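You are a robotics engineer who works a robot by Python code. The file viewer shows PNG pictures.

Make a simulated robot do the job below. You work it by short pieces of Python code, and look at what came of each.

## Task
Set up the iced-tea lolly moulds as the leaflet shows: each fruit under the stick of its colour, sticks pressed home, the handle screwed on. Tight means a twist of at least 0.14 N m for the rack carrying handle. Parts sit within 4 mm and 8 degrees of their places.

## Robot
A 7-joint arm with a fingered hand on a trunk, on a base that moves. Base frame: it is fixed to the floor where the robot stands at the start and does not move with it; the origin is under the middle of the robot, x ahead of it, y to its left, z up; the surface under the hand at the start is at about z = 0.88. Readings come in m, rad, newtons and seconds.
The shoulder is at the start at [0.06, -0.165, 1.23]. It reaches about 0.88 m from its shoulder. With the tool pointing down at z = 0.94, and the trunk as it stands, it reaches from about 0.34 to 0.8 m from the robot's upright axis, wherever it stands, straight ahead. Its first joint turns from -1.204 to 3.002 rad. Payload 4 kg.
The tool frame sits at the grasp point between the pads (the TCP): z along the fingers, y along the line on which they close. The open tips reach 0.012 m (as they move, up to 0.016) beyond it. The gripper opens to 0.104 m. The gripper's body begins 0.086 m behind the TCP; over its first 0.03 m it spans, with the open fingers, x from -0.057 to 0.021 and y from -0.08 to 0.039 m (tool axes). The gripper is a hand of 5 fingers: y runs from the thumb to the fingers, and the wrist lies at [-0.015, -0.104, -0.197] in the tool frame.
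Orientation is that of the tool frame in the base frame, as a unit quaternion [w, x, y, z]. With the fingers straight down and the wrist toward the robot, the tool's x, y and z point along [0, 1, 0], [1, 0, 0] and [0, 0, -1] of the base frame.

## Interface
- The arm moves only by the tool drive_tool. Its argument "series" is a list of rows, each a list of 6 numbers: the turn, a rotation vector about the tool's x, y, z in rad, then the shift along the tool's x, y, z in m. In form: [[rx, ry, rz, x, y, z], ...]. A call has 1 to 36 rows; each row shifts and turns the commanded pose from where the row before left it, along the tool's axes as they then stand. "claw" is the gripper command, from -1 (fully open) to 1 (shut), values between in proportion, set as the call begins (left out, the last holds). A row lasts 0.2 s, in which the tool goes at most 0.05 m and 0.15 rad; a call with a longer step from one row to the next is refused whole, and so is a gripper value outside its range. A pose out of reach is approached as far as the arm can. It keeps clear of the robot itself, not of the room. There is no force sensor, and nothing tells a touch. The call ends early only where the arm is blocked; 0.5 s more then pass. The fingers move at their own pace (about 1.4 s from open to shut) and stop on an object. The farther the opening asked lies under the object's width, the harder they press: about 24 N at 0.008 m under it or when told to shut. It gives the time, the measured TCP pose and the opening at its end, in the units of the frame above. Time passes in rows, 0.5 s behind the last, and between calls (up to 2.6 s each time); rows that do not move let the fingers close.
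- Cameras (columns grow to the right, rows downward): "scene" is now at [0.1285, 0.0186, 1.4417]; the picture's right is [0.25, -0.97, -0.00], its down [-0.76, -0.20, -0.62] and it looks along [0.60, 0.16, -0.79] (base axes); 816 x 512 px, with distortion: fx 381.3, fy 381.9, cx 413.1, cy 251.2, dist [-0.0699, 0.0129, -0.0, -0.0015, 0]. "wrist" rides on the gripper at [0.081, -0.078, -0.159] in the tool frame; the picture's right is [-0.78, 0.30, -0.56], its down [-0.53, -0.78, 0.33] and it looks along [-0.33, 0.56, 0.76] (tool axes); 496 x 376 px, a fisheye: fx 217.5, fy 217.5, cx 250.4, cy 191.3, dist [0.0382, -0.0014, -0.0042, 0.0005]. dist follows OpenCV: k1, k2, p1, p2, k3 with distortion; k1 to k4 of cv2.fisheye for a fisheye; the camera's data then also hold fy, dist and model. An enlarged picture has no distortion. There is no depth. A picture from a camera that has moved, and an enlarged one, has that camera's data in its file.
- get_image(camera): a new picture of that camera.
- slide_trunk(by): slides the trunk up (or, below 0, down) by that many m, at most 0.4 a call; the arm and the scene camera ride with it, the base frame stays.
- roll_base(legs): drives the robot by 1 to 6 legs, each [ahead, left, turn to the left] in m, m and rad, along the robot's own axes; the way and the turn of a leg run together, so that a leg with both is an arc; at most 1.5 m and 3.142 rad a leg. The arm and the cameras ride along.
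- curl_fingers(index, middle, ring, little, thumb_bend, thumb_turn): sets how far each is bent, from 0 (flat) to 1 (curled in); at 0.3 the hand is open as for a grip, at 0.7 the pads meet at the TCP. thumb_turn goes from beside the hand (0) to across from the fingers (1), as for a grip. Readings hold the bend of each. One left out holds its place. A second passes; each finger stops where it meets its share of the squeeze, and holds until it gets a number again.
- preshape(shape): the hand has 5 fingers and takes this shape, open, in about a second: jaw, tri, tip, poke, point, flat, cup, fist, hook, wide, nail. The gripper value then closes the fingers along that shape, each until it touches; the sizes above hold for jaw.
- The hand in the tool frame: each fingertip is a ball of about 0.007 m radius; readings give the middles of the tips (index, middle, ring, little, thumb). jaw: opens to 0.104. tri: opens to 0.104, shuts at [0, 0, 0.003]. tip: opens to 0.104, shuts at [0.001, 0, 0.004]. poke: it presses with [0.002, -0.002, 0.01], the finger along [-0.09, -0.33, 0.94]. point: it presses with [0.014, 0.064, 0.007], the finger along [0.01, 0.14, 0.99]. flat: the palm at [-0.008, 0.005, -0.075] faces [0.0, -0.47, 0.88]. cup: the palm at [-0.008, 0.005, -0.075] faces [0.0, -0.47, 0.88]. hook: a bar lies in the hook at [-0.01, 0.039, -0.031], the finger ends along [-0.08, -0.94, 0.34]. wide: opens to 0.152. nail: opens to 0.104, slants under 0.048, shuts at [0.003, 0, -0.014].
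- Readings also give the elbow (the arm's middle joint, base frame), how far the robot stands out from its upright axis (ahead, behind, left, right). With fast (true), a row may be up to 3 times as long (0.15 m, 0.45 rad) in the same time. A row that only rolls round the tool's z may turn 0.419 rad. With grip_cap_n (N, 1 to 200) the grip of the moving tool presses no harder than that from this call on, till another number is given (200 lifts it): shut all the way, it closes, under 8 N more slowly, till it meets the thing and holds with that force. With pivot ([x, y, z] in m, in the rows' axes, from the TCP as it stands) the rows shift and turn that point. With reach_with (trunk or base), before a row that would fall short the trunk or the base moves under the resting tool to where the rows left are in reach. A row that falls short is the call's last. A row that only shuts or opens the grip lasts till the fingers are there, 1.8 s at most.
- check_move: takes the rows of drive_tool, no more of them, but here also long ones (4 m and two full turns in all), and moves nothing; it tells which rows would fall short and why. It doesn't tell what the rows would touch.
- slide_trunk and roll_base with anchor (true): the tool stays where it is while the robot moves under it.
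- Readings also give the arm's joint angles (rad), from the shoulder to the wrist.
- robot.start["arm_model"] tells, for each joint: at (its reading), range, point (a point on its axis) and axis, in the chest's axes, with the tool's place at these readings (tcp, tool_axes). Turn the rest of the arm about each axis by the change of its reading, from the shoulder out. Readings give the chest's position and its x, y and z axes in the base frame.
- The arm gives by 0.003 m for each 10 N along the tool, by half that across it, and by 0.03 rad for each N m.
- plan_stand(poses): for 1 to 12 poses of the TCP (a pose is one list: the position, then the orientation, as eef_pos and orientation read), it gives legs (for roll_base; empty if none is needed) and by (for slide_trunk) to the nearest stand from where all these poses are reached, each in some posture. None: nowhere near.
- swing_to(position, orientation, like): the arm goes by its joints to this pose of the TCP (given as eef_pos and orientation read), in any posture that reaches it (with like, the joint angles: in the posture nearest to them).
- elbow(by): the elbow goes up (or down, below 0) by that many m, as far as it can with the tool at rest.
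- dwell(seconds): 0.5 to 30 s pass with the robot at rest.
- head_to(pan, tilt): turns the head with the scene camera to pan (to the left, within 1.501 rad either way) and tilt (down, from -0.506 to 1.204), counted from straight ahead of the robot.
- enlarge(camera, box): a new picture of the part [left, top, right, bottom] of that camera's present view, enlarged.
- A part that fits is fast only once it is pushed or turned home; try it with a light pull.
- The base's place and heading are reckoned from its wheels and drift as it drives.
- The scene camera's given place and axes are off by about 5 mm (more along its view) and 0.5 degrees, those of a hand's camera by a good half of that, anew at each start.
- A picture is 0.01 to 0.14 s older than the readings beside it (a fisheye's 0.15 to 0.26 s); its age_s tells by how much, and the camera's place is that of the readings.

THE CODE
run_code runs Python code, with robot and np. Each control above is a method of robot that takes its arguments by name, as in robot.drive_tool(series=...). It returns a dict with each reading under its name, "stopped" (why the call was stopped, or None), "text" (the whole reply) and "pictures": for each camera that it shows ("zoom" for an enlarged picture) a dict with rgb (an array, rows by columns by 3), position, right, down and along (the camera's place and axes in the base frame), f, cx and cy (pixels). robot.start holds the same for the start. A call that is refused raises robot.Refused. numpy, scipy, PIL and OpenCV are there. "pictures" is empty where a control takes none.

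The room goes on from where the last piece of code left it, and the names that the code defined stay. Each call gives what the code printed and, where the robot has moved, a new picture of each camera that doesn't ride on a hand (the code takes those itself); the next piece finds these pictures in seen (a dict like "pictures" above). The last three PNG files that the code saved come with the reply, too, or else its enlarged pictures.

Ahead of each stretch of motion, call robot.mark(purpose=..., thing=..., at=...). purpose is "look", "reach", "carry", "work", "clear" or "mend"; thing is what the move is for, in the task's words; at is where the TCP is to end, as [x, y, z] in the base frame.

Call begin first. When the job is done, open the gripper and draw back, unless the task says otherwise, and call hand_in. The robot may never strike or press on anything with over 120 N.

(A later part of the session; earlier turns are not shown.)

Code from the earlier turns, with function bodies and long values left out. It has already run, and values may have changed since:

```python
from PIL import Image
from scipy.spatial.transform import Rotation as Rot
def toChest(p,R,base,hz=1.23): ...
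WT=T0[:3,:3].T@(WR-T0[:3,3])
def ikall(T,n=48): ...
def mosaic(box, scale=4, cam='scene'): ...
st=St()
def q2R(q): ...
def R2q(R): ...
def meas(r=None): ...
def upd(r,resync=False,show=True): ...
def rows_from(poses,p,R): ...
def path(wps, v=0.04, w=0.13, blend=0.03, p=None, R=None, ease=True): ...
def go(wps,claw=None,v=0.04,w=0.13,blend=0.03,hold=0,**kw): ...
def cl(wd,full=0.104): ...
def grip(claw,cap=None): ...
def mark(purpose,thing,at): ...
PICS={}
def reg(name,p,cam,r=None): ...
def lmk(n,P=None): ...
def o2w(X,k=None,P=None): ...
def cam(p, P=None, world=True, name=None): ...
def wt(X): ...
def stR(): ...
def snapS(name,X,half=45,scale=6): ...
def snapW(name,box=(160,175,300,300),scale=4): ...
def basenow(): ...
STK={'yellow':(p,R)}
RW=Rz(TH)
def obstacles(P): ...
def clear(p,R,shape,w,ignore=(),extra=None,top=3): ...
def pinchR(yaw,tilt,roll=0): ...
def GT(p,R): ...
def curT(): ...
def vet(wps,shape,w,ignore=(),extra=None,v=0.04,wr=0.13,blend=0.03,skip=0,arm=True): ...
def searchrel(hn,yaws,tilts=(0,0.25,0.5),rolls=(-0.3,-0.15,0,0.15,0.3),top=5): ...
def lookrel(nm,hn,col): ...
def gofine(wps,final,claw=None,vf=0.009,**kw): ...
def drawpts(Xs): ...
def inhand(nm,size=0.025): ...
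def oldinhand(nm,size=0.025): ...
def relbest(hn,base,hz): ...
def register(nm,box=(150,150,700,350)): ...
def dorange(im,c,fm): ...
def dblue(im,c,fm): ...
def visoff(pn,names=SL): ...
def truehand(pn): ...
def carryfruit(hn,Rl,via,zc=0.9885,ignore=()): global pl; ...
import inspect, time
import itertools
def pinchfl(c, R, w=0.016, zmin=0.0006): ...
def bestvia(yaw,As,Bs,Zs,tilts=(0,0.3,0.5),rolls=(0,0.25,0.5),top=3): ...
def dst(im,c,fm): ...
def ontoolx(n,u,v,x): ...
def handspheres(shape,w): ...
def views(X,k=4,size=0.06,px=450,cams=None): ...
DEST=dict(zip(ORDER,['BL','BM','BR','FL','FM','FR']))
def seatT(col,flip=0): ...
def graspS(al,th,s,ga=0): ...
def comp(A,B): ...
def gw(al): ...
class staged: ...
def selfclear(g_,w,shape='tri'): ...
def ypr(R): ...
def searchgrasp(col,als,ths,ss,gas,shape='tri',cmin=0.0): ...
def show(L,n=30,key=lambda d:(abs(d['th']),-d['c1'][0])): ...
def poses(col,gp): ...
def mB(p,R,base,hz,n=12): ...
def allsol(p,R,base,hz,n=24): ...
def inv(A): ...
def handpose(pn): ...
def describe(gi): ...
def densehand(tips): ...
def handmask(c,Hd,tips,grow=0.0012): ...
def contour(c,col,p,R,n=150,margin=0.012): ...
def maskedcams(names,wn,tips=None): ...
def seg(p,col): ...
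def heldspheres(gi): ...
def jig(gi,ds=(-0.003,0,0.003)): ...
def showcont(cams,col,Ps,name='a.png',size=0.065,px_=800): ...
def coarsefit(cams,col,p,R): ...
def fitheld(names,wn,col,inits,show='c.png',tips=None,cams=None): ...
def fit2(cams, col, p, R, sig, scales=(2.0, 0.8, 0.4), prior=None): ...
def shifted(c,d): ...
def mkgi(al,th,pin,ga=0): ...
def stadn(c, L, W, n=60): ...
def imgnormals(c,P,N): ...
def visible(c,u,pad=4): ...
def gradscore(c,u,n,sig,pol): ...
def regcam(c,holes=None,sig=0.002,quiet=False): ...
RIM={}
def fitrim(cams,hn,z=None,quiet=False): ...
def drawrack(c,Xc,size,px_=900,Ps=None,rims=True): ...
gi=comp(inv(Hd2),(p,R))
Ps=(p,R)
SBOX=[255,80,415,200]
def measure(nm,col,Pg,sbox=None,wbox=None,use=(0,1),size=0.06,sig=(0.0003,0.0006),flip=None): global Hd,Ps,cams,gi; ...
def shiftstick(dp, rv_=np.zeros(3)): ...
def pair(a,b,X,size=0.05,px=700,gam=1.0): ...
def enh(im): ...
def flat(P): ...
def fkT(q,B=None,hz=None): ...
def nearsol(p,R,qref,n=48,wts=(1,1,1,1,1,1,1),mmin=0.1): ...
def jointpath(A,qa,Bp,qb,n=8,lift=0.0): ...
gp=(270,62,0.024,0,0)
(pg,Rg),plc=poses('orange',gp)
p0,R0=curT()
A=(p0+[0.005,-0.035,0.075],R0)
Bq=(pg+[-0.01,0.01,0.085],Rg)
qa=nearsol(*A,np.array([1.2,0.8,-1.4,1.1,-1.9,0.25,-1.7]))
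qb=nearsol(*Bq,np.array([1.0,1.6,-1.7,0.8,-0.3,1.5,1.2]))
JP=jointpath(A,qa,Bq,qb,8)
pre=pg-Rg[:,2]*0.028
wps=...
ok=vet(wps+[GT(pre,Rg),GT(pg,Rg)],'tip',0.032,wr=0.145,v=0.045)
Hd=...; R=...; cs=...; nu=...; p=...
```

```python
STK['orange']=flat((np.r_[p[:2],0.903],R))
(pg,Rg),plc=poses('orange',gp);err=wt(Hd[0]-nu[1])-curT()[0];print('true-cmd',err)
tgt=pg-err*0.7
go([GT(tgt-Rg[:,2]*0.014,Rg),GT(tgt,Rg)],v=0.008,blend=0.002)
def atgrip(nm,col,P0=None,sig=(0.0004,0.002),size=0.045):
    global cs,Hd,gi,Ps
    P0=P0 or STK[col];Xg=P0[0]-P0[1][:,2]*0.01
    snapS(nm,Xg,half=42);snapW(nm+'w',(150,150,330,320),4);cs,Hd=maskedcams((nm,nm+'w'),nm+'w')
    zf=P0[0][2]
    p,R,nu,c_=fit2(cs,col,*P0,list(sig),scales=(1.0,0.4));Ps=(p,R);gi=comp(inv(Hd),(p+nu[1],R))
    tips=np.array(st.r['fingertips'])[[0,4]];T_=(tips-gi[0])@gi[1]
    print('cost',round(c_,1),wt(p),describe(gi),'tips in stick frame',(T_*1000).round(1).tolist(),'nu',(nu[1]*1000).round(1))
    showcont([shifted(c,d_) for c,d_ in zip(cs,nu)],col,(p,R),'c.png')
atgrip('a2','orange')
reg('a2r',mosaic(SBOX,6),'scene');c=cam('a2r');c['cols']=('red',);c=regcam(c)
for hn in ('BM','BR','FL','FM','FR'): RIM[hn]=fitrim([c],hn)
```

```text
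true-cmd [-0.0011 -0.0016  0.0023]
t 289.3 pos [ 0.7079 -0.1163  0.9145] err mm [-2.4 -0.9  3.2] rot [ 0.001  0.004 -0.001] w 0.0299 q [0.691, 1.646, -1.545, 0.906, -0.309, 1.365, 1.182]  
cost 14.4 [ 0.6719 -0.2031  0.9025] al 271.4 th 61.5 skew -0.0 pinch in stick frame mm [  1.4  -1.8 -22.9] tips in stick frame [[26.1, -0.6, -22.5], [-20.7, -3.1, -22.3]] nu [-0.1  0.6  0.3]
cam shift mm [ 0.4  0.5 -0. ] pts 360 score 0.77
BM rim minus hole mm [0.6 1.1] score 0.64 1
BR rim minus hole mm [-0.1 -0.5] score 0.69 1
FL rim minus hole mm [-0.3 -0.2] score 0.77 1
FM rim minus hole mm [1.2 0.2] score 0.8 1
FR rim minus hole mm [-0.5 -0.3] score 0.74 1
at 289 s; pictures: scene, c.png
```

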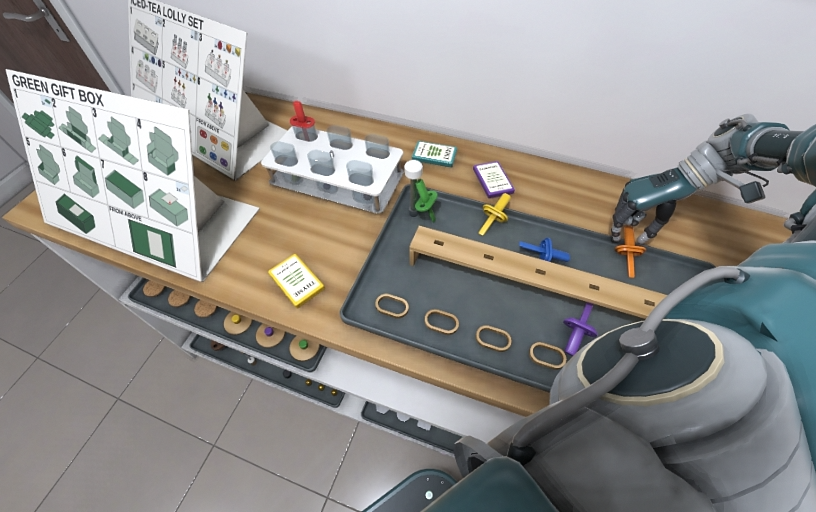

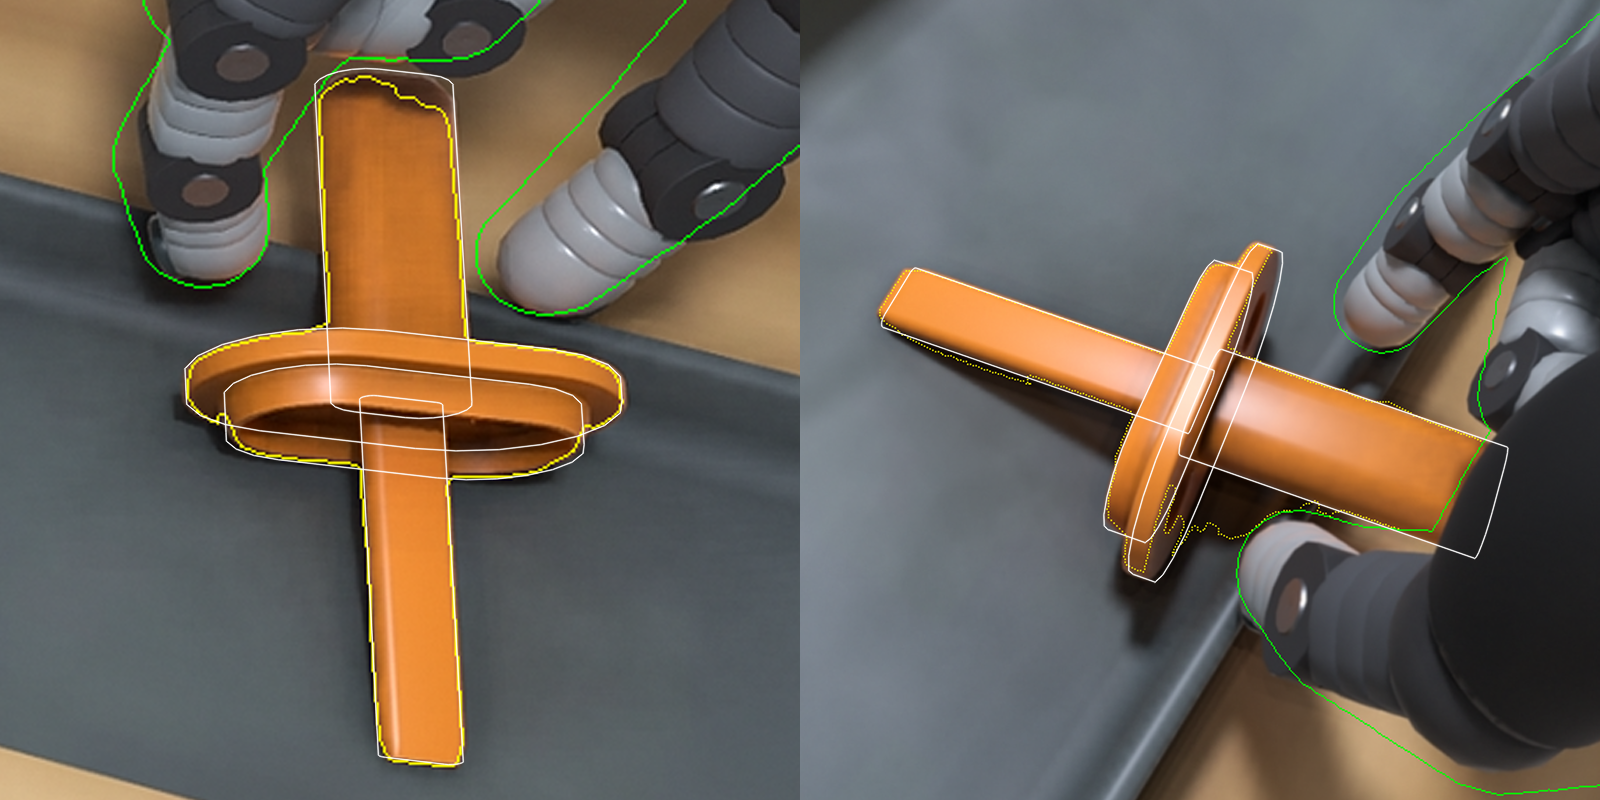

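```python
def trimto(gi,s):
    c=gi[1].T@(np.array([0.0003,-0.0013,0.0035])-gi[0]);e=np.array([0,0,-s])-c;p0,R0=curT();return p0+R0@gi[1]@(e*[1,1,0])
tgt=trimto(gi,0.023);print((tgt-curT()[0])*1000)
go([GT(tgt,Rg)],v=0.002,blend=0.001)
grip(1,cap=12)
mark('carry','orange stick',GT(*plc)[0])
go([GT(tgt+[-0.002,0.002,0.045],Rg)],v=0.015)
gi=mkgi(271,61.5,(0,0,-0.023));P0=comp((o2w(meas()[0]),stR().T@meas()[1]),gi)
atgrip('a3','orange',P0)
```

```text
[ 0.8129 -1.1905 -1.7369]
t 289.9 pos [ 0.7103 -0.1179  0.9128] err mm [-0.9 -1.4  3.3] rot [-0.001  0.003 -0.003] w 0.0328 q [0.689, 1.637, -1.546, 0.887, -0.307, 1.374, 1.176]  
t 290.8 pos [ 0.7104 -0.1202  0.9145] err mm [-0.8 -3.7  5. ] rot [-0.003  0.005 -0.   ] w 0.0108 q [0.691, 1.635, -1.545, 0.881, -0.312, 1.379, 1.176]  
bend [0.63, 0.93, 0.95, 0.96, 0.63, 1.0] tips [[0.0015, 0.0128, 0.0049], [-0.0089, -0.004, -0.0481], [-0.0244, -0.007, -0.0551], [-0.0359, -0.0082, -0.0621], [0.0, -0.0189, 0.0044]]
t 292.3 pos [ 0.7085 -0.1154  0.9563] err mm [-0.5 -0.7  1.8] rot [ 0.001 -0.002  0.001] w 0.0073 q [0.768, 1.742, -1.492, 1.004, -0.407, 1.396, 1.272]  
cost 12.9 [ 0.6718 -0.2032  0.9435] al 269.2 th 60.8 skew 0.9 pinch in stick frame mm [  1.5  -3.  -22.9] tips in stick frame [[12.8, -1.2, -21.4], [-15.2, -3.4, -23.8]] nu [-0.9  0.4 -0.7]
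at 292 s; pictures: scene, c.png
```

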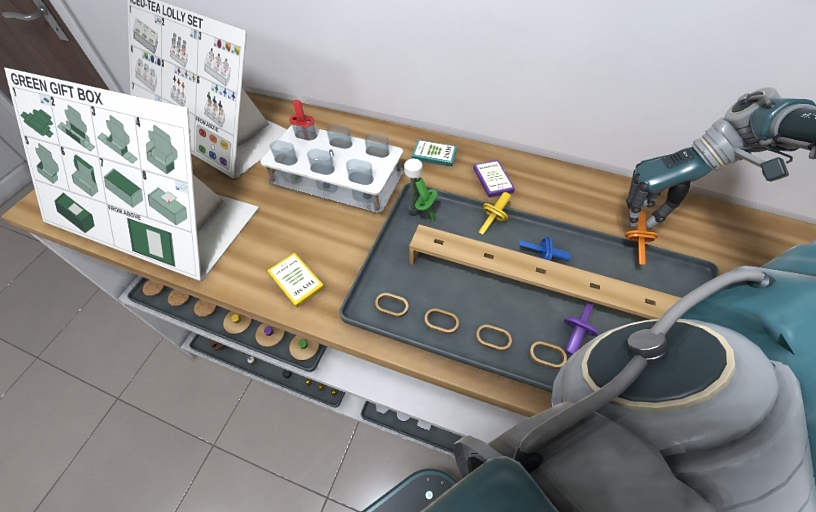

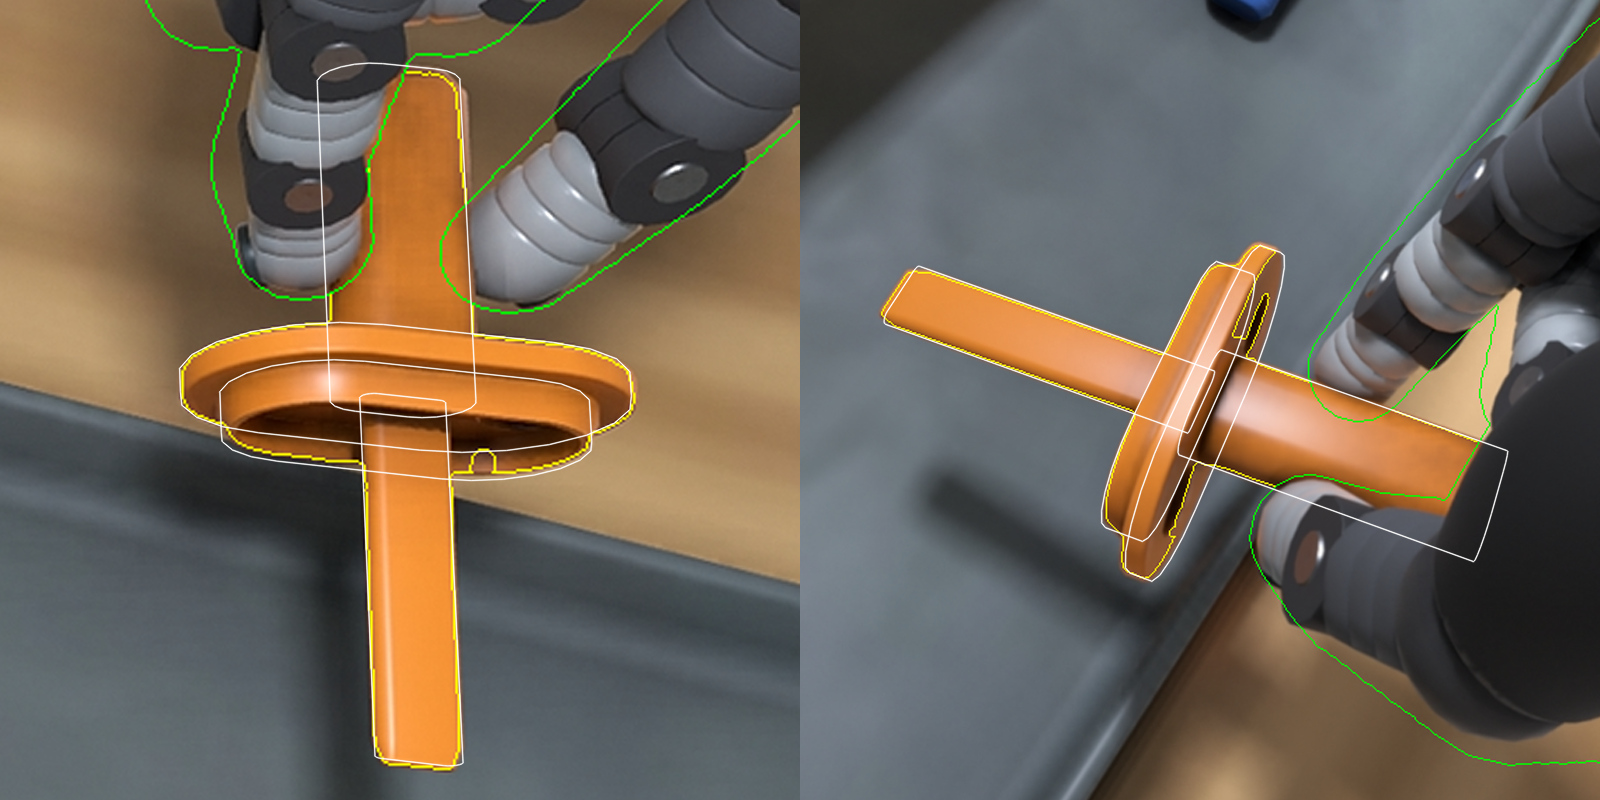

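```python
gi=mkgi(269.5,61,(0.0,-0.002,-0.023))
def seatR(col,fl): return wt(RIM[DEST[col]]),seatT(col,fl)[1]
pl,Rl=comp(seatR('orange',0),inv(gi));print(pl,ypr(Rl))
p0,R0=curT()
wps=[GT(p0+[0,0.03,0.07],pinchR(np.radians(100),-0.1,0)),GT([0.71,0.1,1.085],pinchR(np.radians(95),-0.6,0)),GT(pl+[0,-0.06,0.09],pinchR(np.radians(91),-1.0,0)),GT(pl+[0,0,0.072],Rl)];fin=[GT(pl+[0,0,0.028],Rl)]
ok=vet(wps+fin,'tip',0.018,ignore=('orange stick','mould BM'),extra=heldspheres(gi),wr=0.12,v=0.04,blend=0.015)
```

```text
[0.7145 0.4128 1.0022] (90, -61, 0)
20 rows; least clearances [((8.0, 'rack', 'held'), 19), ((25.3, 'rack', 'held'), 18), ((32.9, 'mould BR', 'held'), 16)]
would fall short: row 19, 20 (row 19: joint 1, 2 at its end (1 is at the shoulder); short by 0.01 m and 0.0 rad; another posture of the arm reaches the last pose; with reach_with the robot looks for a place from which the rows are in reach)
at 292 s; pictures: scene
```

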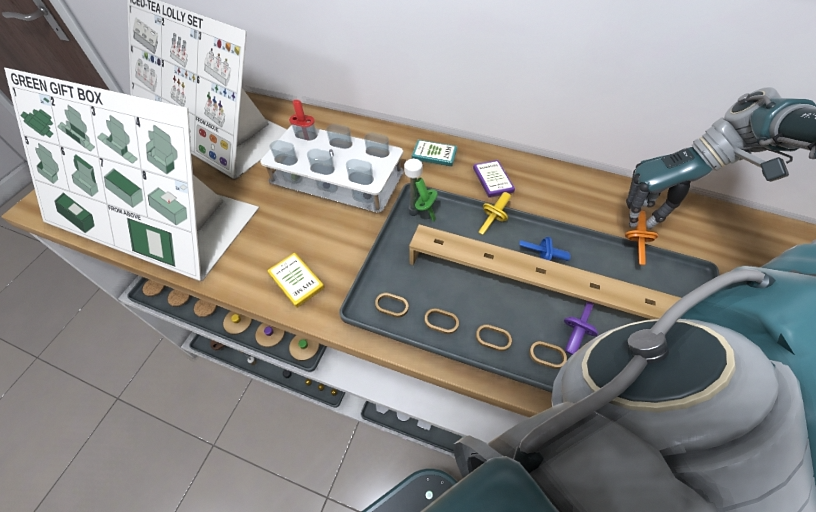

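```python
def armspheres(P):
    el=P[3];wr=P[5];sh=P[1]
    return np.array([[*(el+(wr-el)*t),0.062 if t<0.35 else 0.05] for t in np.linspace(0,0.85,8)]+[[*(sh+(el-sh)*t),0.07] for t in (0.5,0.75,1.0)])
def armclear(q,B=None,hz=None):
    S=armspheres(fkT(q,B,hz)[2]);return min((round(float((d_-S[:,3]).min())*1000),k) for k,d_ in obstacles(S[:,:3]).items())
def simswing(qa,qb,w=0.018,ignore=(),extra=None,n=12,show=True):
    out=[]
    for t in np.linspace(0,1,n+1):
        q=qa+(qb-qa)*t;p,R,P=fkT(q);c=clear(p,R,'tip',w,ignore,extra,1)[0];a=armclear(q);out.append(min(c[0],a[0]))
        if show: print(p.round(3),ypr(R),c,a,'elbow',P[3].round(2))
    return min(out)
qn=np.array(st.r['joint angles'])
tp=(pl+[0,-0.005,0.088],Rl)
qb=nearsol(*tp,np.array([1.3,1.0,-1.5,1.5,0.2,-0.7,0.2]));print(qn,qb)
simswing(qn,qb,ignore=('orange stick',),extra=heldspheres(gi))
```

```text
[ 0.768  1.742 -1.492  1.004 -0.407  1.396  1.272] [ 1.4447  0.8302 -1.593   1.4959  0.339  -0.9018  0.1545]
[ 0.681 -0.199  0.961] (102, 11, 0) (41.8, 'floor', 'held') (169, 'wall') elbow [ 0.47 -0.29  1.3 ]
[ 0.715 -0.128  0.936] (104, 0, -4) (4.1, 'floor', 'held') (164, 'wall') elbow [ 0.48 -0.28  1.28]
[ 0.745 -0.056  0.923] (103, -10, -8) (-16.3, 'floor', 'held') (155, 'orange stick') elbow [ 0.49 -0.26  1.26]
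[0.77  0.015 0.921] (101, -19, -12) (-26.0, 'floor', 'held') (145, 'orange stick') elbow [ 0.5  -0.25  1.25]
[0.79  0.083 0.928] (98, -27, -15) (-24.7, 'floor', 'held') (153, 'orange stick') elbow [ 0.51 -0.22  1.23]
[0.803 0.146 0.942] (94, -34, -18) (-14.9, 'floor', 'held') (147, 'blue stick') elbow [ 0.52 -0.2   1.23]
[0.81  0.203 0.959] (90, -40, -20) (-13.7, 'mint', 'held') (137, 'yellow stick') elbow [ 0.53 -0.18  1.22]
[0.81  0.253 0.98 ] (86, -45, -21) (3.8, 'mint', 'held') (126, 'handle') elbow [ 0.54 -0.15  1.21]
[0.803 0.297 1.002] (82, -49, -22) (-2.4, 'handle', 'camera') (96, 'handle') elbow [ 0.54 -0.13  1.21]
[0.79  0.335 1.024] (81, -52, -20) (-0.3, 'handle', 'camera') (84, 'handle') elbow [ 0.54 -0.1   1.22]
[0.77  0.366 1.046] (81, -55, -16) (31.3, 'rack', 'held') (95, 'handle') elbow [ 0.55 -0.07  1.22]
[0.745 0.39  1.068] (84, -58, -10) (15.2, 'mould BM', 'held') (119, 'handle') elbow [ 0.55 -0.04  1.23]
[0.714 0.408 1.09 ] (91, -61, 0) (32.7, 'mould BM', 'held') (153, 'handle') elbow [ 0.54 -0.02  1.24]
at 292 s; pictures: none, as the robot has not moved
```

```python
for Mp in (([0.72,0.05,1.1],pinchR(np.radians(97),-0.45,0)),([0.70,0.1,1.12],pinchR(np.radians(95),-0.5,0.1))):
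    qm=nearsol(*Mp,np.array([0.9,1.5,-1.3,1.6,-0.3,0.5,0.8]));print(qm)
    simswing(qm,qb,ignore=('orange stick',),extra=heldspheres(gi),n=8)
```

```text
[ 0.1243  2.1003 -0.6283  1.7573 -0.3839  0.418   1.5427]
[0.72 0.05 1.1 ] (97, -26, 0) (112.5, 'yellow stick', 'held') (251, 'wall') elbow [ 0.45 -0.25  1.43]
[0.755 0.062 1.088] (87, -32, -12) (97.5, 'yellow stick', 'held') (243, 'wall') elbow [ 0.46 -0.28  1.38]
[0.781 0.083 1.07 ] (76, -35, -21) (97.9, 'rosemary', 'held') (235, 'stand') elbow [ 0.47 -0.28  1.33]
[0.798 0.118 1.05 ] (69, -37, -27) (79.2, 'rosemary', 'held') (198, 'stand') elbow [ 0.49 -0.27  1.28]
[0.803 0.167 1.032] (64, -39, -29) (59.5, 'mint', 'held') (171, 'stand') elbow [ 0.51 -0.23  1.24]
[0.795 0.227 1.024] (64, -42, -27) (40.6, 'handle', 'camera') (140, 'handle') elbow [ 0.52 -0.19  1.21]
[0.776 0.292 1.03 ] (68, -47, -23) (20.8, 'rack', 'held') (102, 'handle') elbow [ 0.54 -0.13  1.2 ]
[0.748 0.354 1.052] (76, -53, -15) (18.5, 'mould BR', 'held') (107, 'handle') elbow [ 0.55 -0.07  1.21]
[0.714 0.408 1.09 ] (91, -61, 0) (32.7, 'mould BM', 'held') (153, 'handle') elbow [ 0.54 -0.02  1.24]
[-0.2166  2.4513 -0.485   1.8779  0.3234  0.2018  1.1574]
[0.7  0.1  1.12] (95, -29, 6) (110.6, 'handle', 'held') (287, 'wall') elbow [ 0.43 -0.15  1.52]
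[0.757 0.048 1.125] (81, -35, -3) (129.9, 'yellow stick', 'held') (268, 'wall') elbow [ 0.44 -0.22  1.47]
[0.792 0.015 1.099] (70, -38, -11) (116.0, 'yellow stick', 'held') (256, 'wall') elbow [ 0.45 -0.27  1.41]
[0.808 0.016 1.054] (63, -38, -15) (81.4, 'rosemary', 'held') (231, 'stand') elbow [ 0.47 -0.28  1.34]
[0.811 0.057 1.01 ] (61, -37, -15) (36.0, 'rosemary', 'held') (185, 'stand') elbow [ 0.49 -0.27  1.28]
[0.802 0.131 0.984] (63, -39, -14) (18.9, 'rosemary', 'held') (157, 'stand') elbow [ 0.51 -0.23  1.23]
[0.782 0.224 0.988] (69, -43, -12) (10.7, 'mint', 'held') (115, 'handle') elbow [ 0.53 -0.17  1.21]
[0.753 0.321 1.023] (78, -50, -8) (1.9, 'rack', 'held') (99, 'handle') elbow [ 0.54 -0.09  1.21]
[0.714 0.408 1.09 ] (91, -61, 0) (32.7, 'mould BM', 'held') (153, 'handle') elbow [ 0.54 -0.02  1.24]
at 292 s; pictures: none, as the robot has not moved
```

```python
ex=heldspheres(gi);res=[];t0=time.time()
for a,b,z,ti in itertools.product((0.62,0.7),(0.05,0.15,0.25),(1.12,1.18,1.24),(-0.9,-1.1,-1.3)):
    Pe=(np.array([a,b,z]),pinchR(np.radians(92),ti,0))
    o=[x[0] for x in ikall(toChest(*Pe,basenow(),1.2675),16) if x[1]>0.4 and x[0][5]<-0.4 and abs(x[0][4])<1 and x[0][2]<-0.7]
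    for q in o:
        zs=[fkT(qn+(q-qn)*t)[0][2] for t in np.linspace(0,1,7)]
        res.append((round(min(zs[1:])-zs[0],3),round(np.abs(q-qn).max(),2),a,b,z,ti,q))
res.sort(key=lambda r:-r[0]);print(time.time()-t0)
for r in res[:8]: print(r)
print([r for r in res if r[4]<1.2 and r[3]>0.1][:3])
```

```text
0.9622118473052979
(np.float64(0.024), np.float64(2.25), 0.7, 0.15, 1.18, -0.9, array([ 1.0492,  1.6268, -0.9199,  2.0755,  0.9445, -0.8493, -0.2742]))
(np.float64(0.013), np.float64(2.42), 0.7, 0.25, 1.24, -0.9, array([ 1.9185,  1.2804, -1.66  ,  1.876 ,  0.9766, -1.0221, -0.227 ]))
(np.float64(0.012), np.float64(2.09), 0.7, 0.15, 1.12, -0.9, array([ 0.6117,  1.6559, -0.7049,  2.0853,  0.7165, -0.6975, -0.0569]))
(np.float64(0.002), np.float64(2.39), 0.7, 0.25, 1.24, -1.1, array([ 1.9374,  1.3017, -1.7616,  1.9803,  0.6901, -0.9918, -0.1119]))
(np.float64(0.0), np.float64(2.3), 0.7, 0.25, 1.18, -0.9, array([ 1.8996,  1.3053, -1.8137,  1.919 ,  0.8334, -0.908 , -0.0885]))
(np.float64(-0.002), np.float64(2.41), 0.7, 0.25, 1.12, -0.9, array([ 0.83  ,  1.2208, -0.7262,  1.9284,  0.6462, -1.0093, -0.2472]))
(np.float64(-0.011), np.float64(2.38), 0.7, 0.25, 1.24, -1.3, array([ 1.9736,  1.3079, -1.9056,  2.0534,  0.379 , -0.988 ,  0.0174]))
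(np.float64(-0.013), np.float64(2.2), 0.7, 0.25, 1.12, -0.9, array([ 1.8721,  1.3008, -1.966 ,  1.9284,  0.6509, -0.8073,  0.0872]))
[(np.float64(0.024), np.float64(2.25), 0.7, 0.15, 1.18, -0.9, array([ 1.0492,  1.6268, -0.9199,  2.0755,  0.9445, -0.8493, -0.2742])), (np.float64(0.012), np.float64(2.09), 0.7, 0.15, 1.12, -0.9, array([ 0.6117,  1.6559, -0.7049,  2.0853,  0.7165, -0.6975, -0.0569])), (np.float64(0.0), np.float64(2.3), 0.7, 0.25, 1.18, -0.9, array([ 1.8996,  1.3053, -1.8137,  1.919 ,  0.8334, -0.908 , -0.0885]))]
at 292 s; pictures: none, as the robot has not moved
```

```python
for Pe,qr in (((np.array([0.7,0.17,1.15]),pinchR(np.radians(92),-0.9,0)),[1.1,1.55,-1.1,2.05,0.8,-0.7,-0.1]),((np.array([0.72,0.2,1.14]),pinchR(np.radians(100),-0.8,0.1)),[1.1,1.45,-1.1,1.9,0.9,-0.7,-0.2])):
    qe=nearsol(*Pe,np.array(qr));print(qe);simswing(qn,qe,ignore=('orange stick',),extra=ex,n=10)
```

```text
[ 0.2216  1.5188 -0.1417  2.0608  0.8195 -0.8695 -0.2333]
[ 0.681 -0.199  0.961] (102, 11, 0) (41.8, 'floor', 'held') (169, 'wall') elbow [ 0.47 -0.29  1.3 ]
[ 0.725 -0.112  0.966] (104, -5, -7) (28.8, 'floor', 'held') (168, 'wall') elbow [ 0.47 -0.29  1.3 ]
[ 0.759 -0.032  0.988] (103, -20, -13) (29.6, 'rim', 'held') (171, 'wall') elbow [ 0.48 -0.28  1.29]
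[0.784 0.036 1.021] (97, -31, -20) (42.2, 'yellow stick', 'held') (179, 'wall') elbow [ 0.48 -0.27  1.29]
[0.8   0.09  1.057] (89, -40, -26) (83.4, 'rosemary', 'held') (191, 'wall') elbow [ 0.49 -0.27  1.29]
[0.806 0.128 1.09 ] (81, -46, -31) (105.6, 'wall', 'held') (208, 'wall') elbow [ 0.49 -0.26  1.28]
[0.804 0.154 1.117] (74, -49, -33) (107.9, 'wall', 'held') (228, 'wall') elbow [ 0.49 -0.26  1.28]
[0.791 0.17  1.135] (71, -51, -31) (119.7, 'wall', 'held') (241, 'stand') elbow [ 0.49 -0.26  1.27]
[0.769 0.178 1.145] (73, -52, -24) (125.1, 'handle', 'held') (248, 'printer') elbow [ 0.5  -0.26  1.27]
[0.738 0.178 1.149] (80, -52, -14) (100.6, 'handle', 'held') (243, 'printer') elbow [ 0.5  -0.25  1.26]
[0.7  0.17 1.15] (92, -52, 0) (78.6, 'handle', 'held') (238, 'printer') elbow [ 0.5  -0.25  1.25]
[ 1.2081  1.4218 -1.0948  1.8705  1.0419 -0.899  -0.4508]
[ 0.681 -0.199  0.961] (102, 11, 0) (41.8, 'floor', 'held') (169, 'wall') elbow [ 0.47 -0.29  1.3 ]
[ 0.729 -0.112  0.964] (103, -6, -9) (23.7, 'rim', 'held') (168, 'wall') elbow [ 0.47 -0.29  1.29]
[ 0.771 -0.034  0.986] (100, -21, -16) (33.9, 'rim', 'held') (169, 'wall') elbow [ 0.48 -0.28  1.28]
[0.805 0.03  1.02 ] (92, -33, -23) (49.6, 'rosemary', 'held') (173, 'wall') elbow [ 0.48 -0.27  1.28]
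[0.829 0.078 1.057] (82, -41, -30) (82.3, 'wall', 'held') (180, 'wall') elbow [ 0.49 -0.27  1.27]
[0.842 0.114 1.089] (73, -46, -34) (70.5, 'wall', 'held') (191, 'wall') elbow [ 0.49 -0.26  1.27]
[0.843 0.141 1.112] (67, -48, -35) (68.2, 'wall', 'held') (206, 'wall') elbow [ 0.5  -0.25  1.26]
[0.831 0.162 1.126] (67, -49, -30) (80.2, 'wall', 'held') (223, 'wall') elbow [ 0.5  -0.24  1.26]
[0.806 0.179 1.134] (73, -50, -21) (106.1, 'wall', 'held') (241, 'stand') elbow [ 0.51 -0.23  1.26]
[0.768 0.193 1.137] (84, -49, -8) (114.4, 'handle', 'held') (240, 'stand') elbow [ 0.51 -0.22  1.25]
[0.72 0.2  1.14] (100, -46, 6) (74.0, 'handle', 'held') (239, 'stand') elbow [ 0.52 -0.21  1.25]
at 292 s; pictures: none, as the robot has not moved
```

```python
def swing(Pe,like):
    p,R=GT(*Pe);r=robot.swing_to(position=[float(x) for x in p],orientation=[float(x) for x in R2q(R)],like=[float(x) for x in like])
    st.p,st.R=p,R;upd(r)
    if r.get('stopped'): print(r['text'])
    return r
go([GT(p0+[-0.005,0.03,0.05],pinchR(np.radians(101),0.05,0))],v=0.04)
Pe=(np.array([0.71,0.19,1.135]),pinchR(np.radians(95),-0.85,0.03))
qn=np.array(st.r['joint angles']);qe=nearsol(*Pe,np.array([1.25,1.42,-1.15,1.9,0.9,-0.85,-0.3]),wts=(2,1,2,1,1,1,1));print(qe)
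m=simswing(qn,qe,ignore=('orange stick',),extra=ex,n=10,show=False);print(m)
if m>45:
    swing(Pe,qe);print(st.r['fingertips'],wt(o2w(st.r['elbow'])))
    wps=[GT(pl+[0,-0.04,0.088],pinchR(np.radians(91),-1.03,0)),GT(pl+[0,0,0.072],Rl)];fin=[GT(pl+[0,0,0.028],Rl)]
    ok=vet(wps+fin,'tip',0.018,ignore=('orange stick','mould BM'),extra=ex,wr=0.12,v=0.04,blend=0.015)
    P0=comp((o2w(meas()[0]),stR().T@meas()[1]),gi);atgrip('a4','orange',P0)
```

```text
t 293.3 pos [ 0.697  -0.0865  1.0063] err mm [-3.6 -1.   1.8] rot [-0.004 -0.     0.001] w 0.0078 q [0.787, 1.93, -1.395, 1.314, -0.447, 1.21, 1.356]  
[ 1.0214  1.4768 -0.9613  1.9656  0.8949 -0.8443 -0.2945]
51.7
Traceback (most recent call last):
  File "code193", line 11, in <module>
    swing(Pe,qe);print(st.r['fingertips'],wt(o2w(st.r['elbow'])))
    ~~~~~^^^^^^^
  File "code193", line 2, in swing
    p,R=GT(*Pe);r=robot.swing_to(position=[float(x) for x in p],orientation=[float(x) for x in R2q(R)],like=[float(x) for x in like])
                  ~~~~~~~~~~~~~~^^^^^^^^^^^^^^^^^^^^^^^^^^^^^^^^^^^^^^^^^^^^^^^^^^^^^^^^^^^^^^^^^^^^^^^^^^^^^^^^^^^^^^^^^^^^^^^^^^^^^
Refused: it found no way there; nothing moved
at 293 s; pictures: scene
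```

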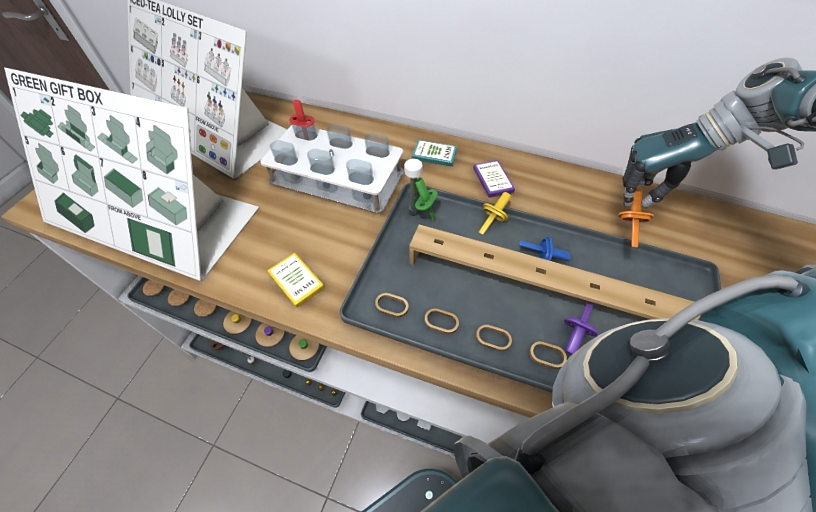

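```python
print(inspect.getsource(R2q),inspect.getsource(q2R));print(R2q(meas()[1]),st.r['orientation'])
# rows that follow my own joint path through the straight wrist
def jrows(qa,qb,A,Bp,n=14):
    fa=fkT(qa);fb=fkT(qb);out=[]
    for t in np.linspace(0,1,n+1)[1:]:
        p,R,_=fkT(qa+(qb-qa)*t);dp=(1-t)*(A[0]-fa[0])+t*(Bp[0]-fb[0]);dr=(1-t)*Rot.from_matrix(A[1]@fa[1].T).as_rotvec()+t*Rot.from_matrix(Bp[1]@fb[1].T).as_rotvec()
        out.append(GT(p+dp,Rot.from_rotvec(dr).as_matrix()@R))
    return out
JR=jrows(qn,qe,curT(),Pe)
wps=[GT(pl+[0,-0.04,0.088],pinchR(np.radians(91),-1.03,0)),GT(pl+[0,0,0.072],Rl)];fin=[GT(pl+[0,0,-0.01],Rl)]
r=robot.check_move(series=rows_from(path(JR+wps+fin,0.04,0.12,0.005),st.p,st.R));print(r['text']);print([k for k in r])
```

```text
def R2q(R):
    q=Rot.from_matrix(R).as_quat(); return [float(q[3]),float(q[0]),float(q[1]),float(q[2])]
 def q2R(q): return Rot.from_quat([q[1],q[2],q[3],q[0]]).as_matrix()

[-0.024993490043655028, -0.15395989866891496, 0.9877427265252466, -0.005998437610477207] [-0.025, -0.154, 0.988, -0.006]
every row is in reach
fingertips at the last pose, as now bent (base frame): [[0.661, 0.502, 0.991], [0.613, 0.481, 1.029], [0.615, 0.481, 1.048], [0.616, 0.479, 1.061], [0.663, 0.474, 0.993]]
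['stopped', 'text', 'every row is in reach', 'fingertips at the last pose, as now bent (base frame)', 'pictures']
at 293 s; pictures: scene
```

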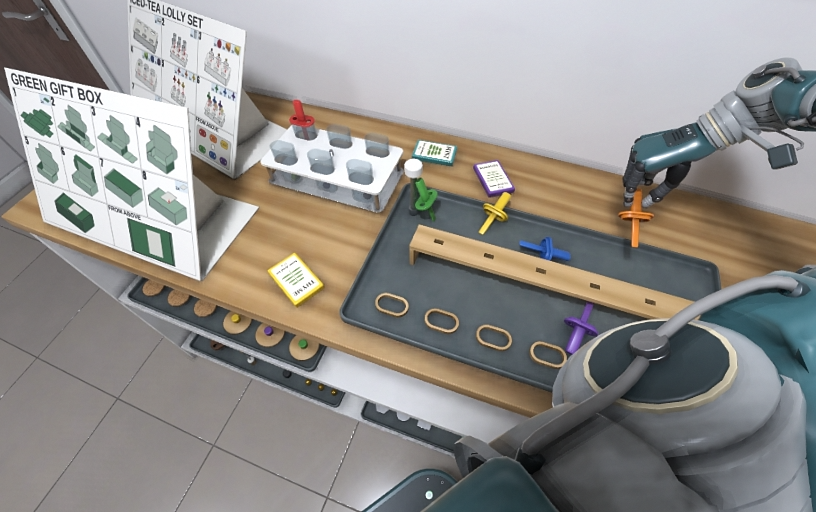

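```python
def probe(P):
    # how far the hand could still roll about its own last axis at the end of poses P
    ax=np.array([0,0.605,0.796]);out=[]
    P=P[::-1][::max(1,int(np.ceil(len(P)/28)))][::-1]
    for sg in (1,-1):
        p,R=P[-1];W=p+R@WT;ex_=[]
        for k in range(1,9):
            Rn=R@Rot.from_rotvec(ax*sg*0.33*k).as_matrix();ex_.append((W-Rn@WT,Rn))
        t=robot.check_move(series=rows_from(P+ex_,st.p,st.R))['text'].split('\n')[0];out.append((len(P),t[:110]))
    return out
for o in probe(path(JR+wps,0.04,0.12,0.005)): print(o)
```

```text
(21, 'every row is in reach')
(21, 'every row is in reach')
at 293 s; pictures: scene
```

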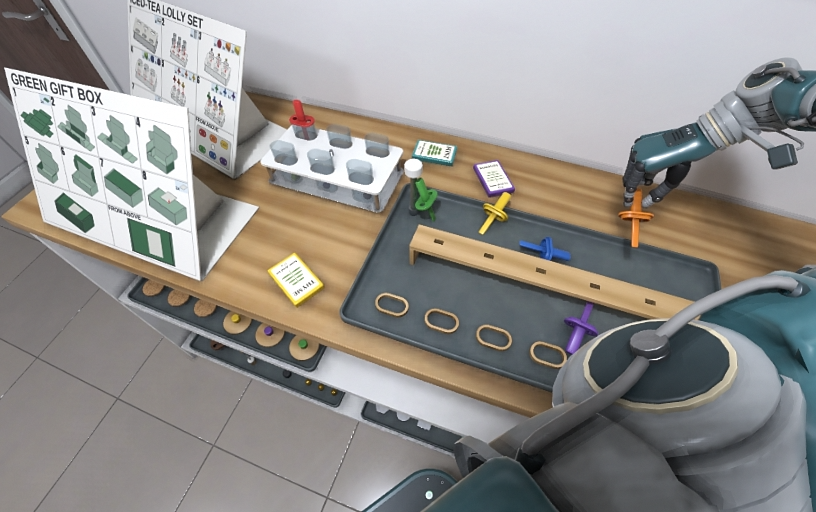

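```python
wps=[GT(pl+[0,-0.04,0.088],pinchR(np.radians(91),-1.03,0)),GT(pl+[0,0,0.078],Rl)];fin=[GT(pl+[0,0,0.06],Rl)]
ok=vet(JR+wps+fin,'tip',0.018,ignore=('orange stick',),extra=ex,wr=0.12,v=0.04,blend=0.008)
if ok:
    gofine(JR+wps,fin,v=0.04,w=0.12,blend=0.008);print(st.r['fingertips'],wt(o2w(st.r['elbow'])))
    reg('a5',mosaic(SBOX,6),'scene');snapW('a5w',(60,110,330,330),3.5)
    Image.fromarray(PICS['a5']['rgb']).save('a.png');Image.fromarray(PICS['a5w']['rgb']).save('b.png')
```

```text
21 rows; least clearances [((4.7, 'mould BM', 'held'), 20), ((20.9, 'mould BM', 'held'), 19), ((33.7, 'mould BM', 'held'), 18)]
every row is in reach

t 299.3 pos [0.6588 0.4916 1.0656] err mm [-0.5 -0.1  3.4] rot [-0.001 -0.001 -0.   ] w 0.0082 q [0.853, 0.642, -0.719, 1.517, 0.112, -1.011, -0.346]  
[[0.002, 0.0098, 0.0056], [-0.008, -0.0033, -0.0582], [-0.025, -0.0041, -0.0646], [-0.0373, -0.0062, -0.0691], [-0.0003, -0.0189, 0.0025]] [0.5034 0.0024 1.0974]
at 299 s; pictures: scene, a.png, b.png
```

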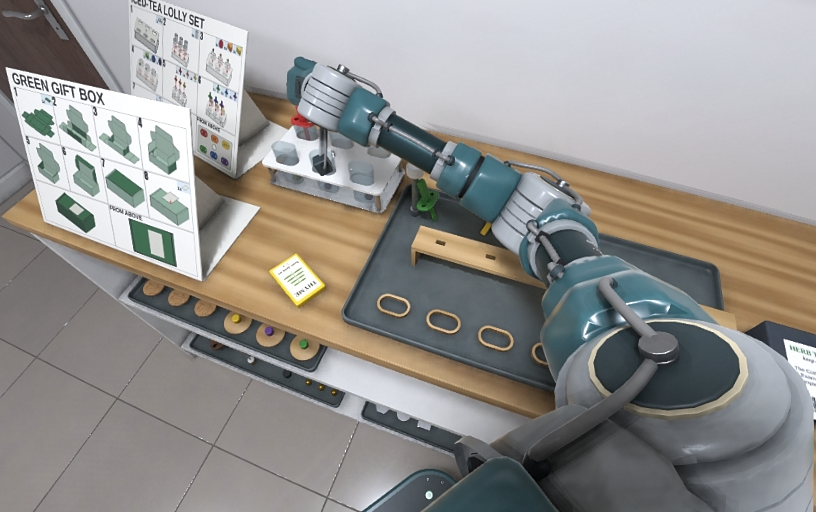

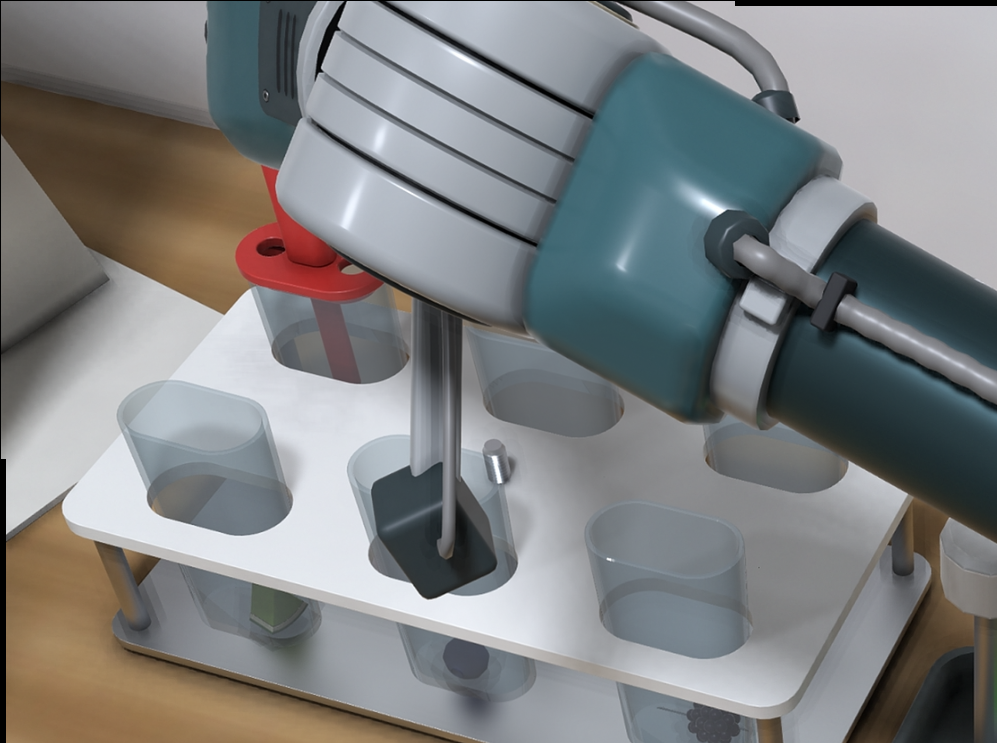

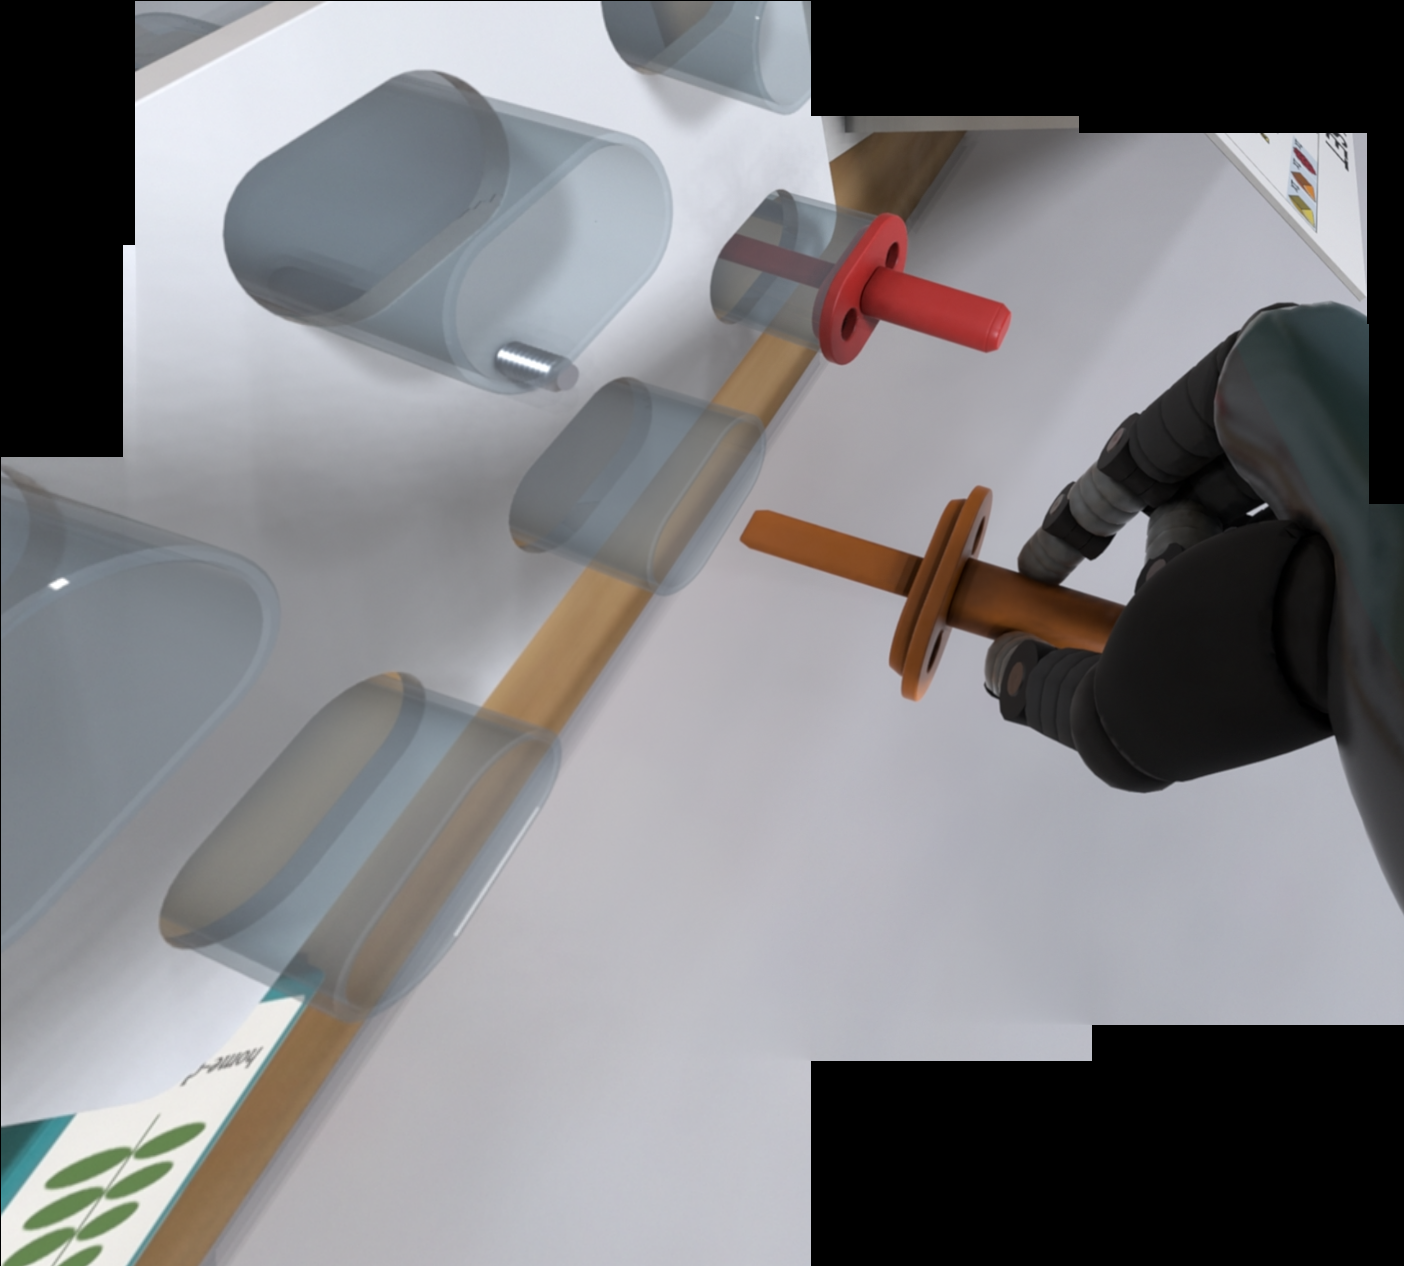

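```python
def wristcam(nm,cols):
    (c,),Hd=maskedcams((nm,),nm);w0=c['position'].copy();c['cols']=cols;c=regcam(c,sig=0.003);Hd=(Hd[0]+c['position']-w0,Hd[1]);c['mask']=handmask(c,Hd,st.r['fingertips']);return c,Hd
c,Hd=wristcam('a5w',('red',))
for hn in ('BM','BR','FM'): fitrim([c],hn)
print((wt(RIM['BM']-lmk('BM'))*1000).round(1))
p,R,nu,c_=fit2([c],'red',*STK['red'],[0.00001],scales=(1.0,0.4));print('red minus known',wt(p-STK['red'][0])*1000,'along view',(p-STK['red'][0])@(p-c['position'])/np.linalg.norm(p-c['position'])*1000,np.linalg.norm(p-c['position']))
Pr=(p,R)
p,R,nu,c_=fit2([c],'orange',*comp(Hd,gi),[0.00001],scales=(1.5,0.7,0.4));print(c_,describe(comp(inv(Hd),(p,R))),wt(p-RIM['BM'])*1000,np.degrees(Rot.from_matrix(RW.T@R@seatT('orange',0)[1].T).as_rotvec()))
im1=drawrack(c,p-[0,0,0.02],0.075,900,(p,R));im2=drawrack(c,Pr[0],0.06,900,Pr);Image.fromarray(np.hstack([im1,im2])).save('a.png')
```

```text
cam shift mm [0.6 0.4 2. ] pts 278 score 0.58
BM rim minus hole mm [1.1 0.8] score 0.51 1
BR rim minus hole mm [-0.6 -0.5] score 0.63 1
FM rim minus hole mm [ 1.2 -0.2] score 0.69 1
[ 0.6  1.1 34.8]
red minus known [ 4.403   4.1091 -1.0144] along view 5.969985045164939 0.26458487888506893
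6.696606254948515 al 261.4 th 69.3 skew -4.6 pinch in stick frame mm [ -3.7 -13.3 -23.2] [ 7.5715  1.4269 63.4062] [-5.2039  7.9973 -7.7864]
at 299 s; pictures: a.png
```

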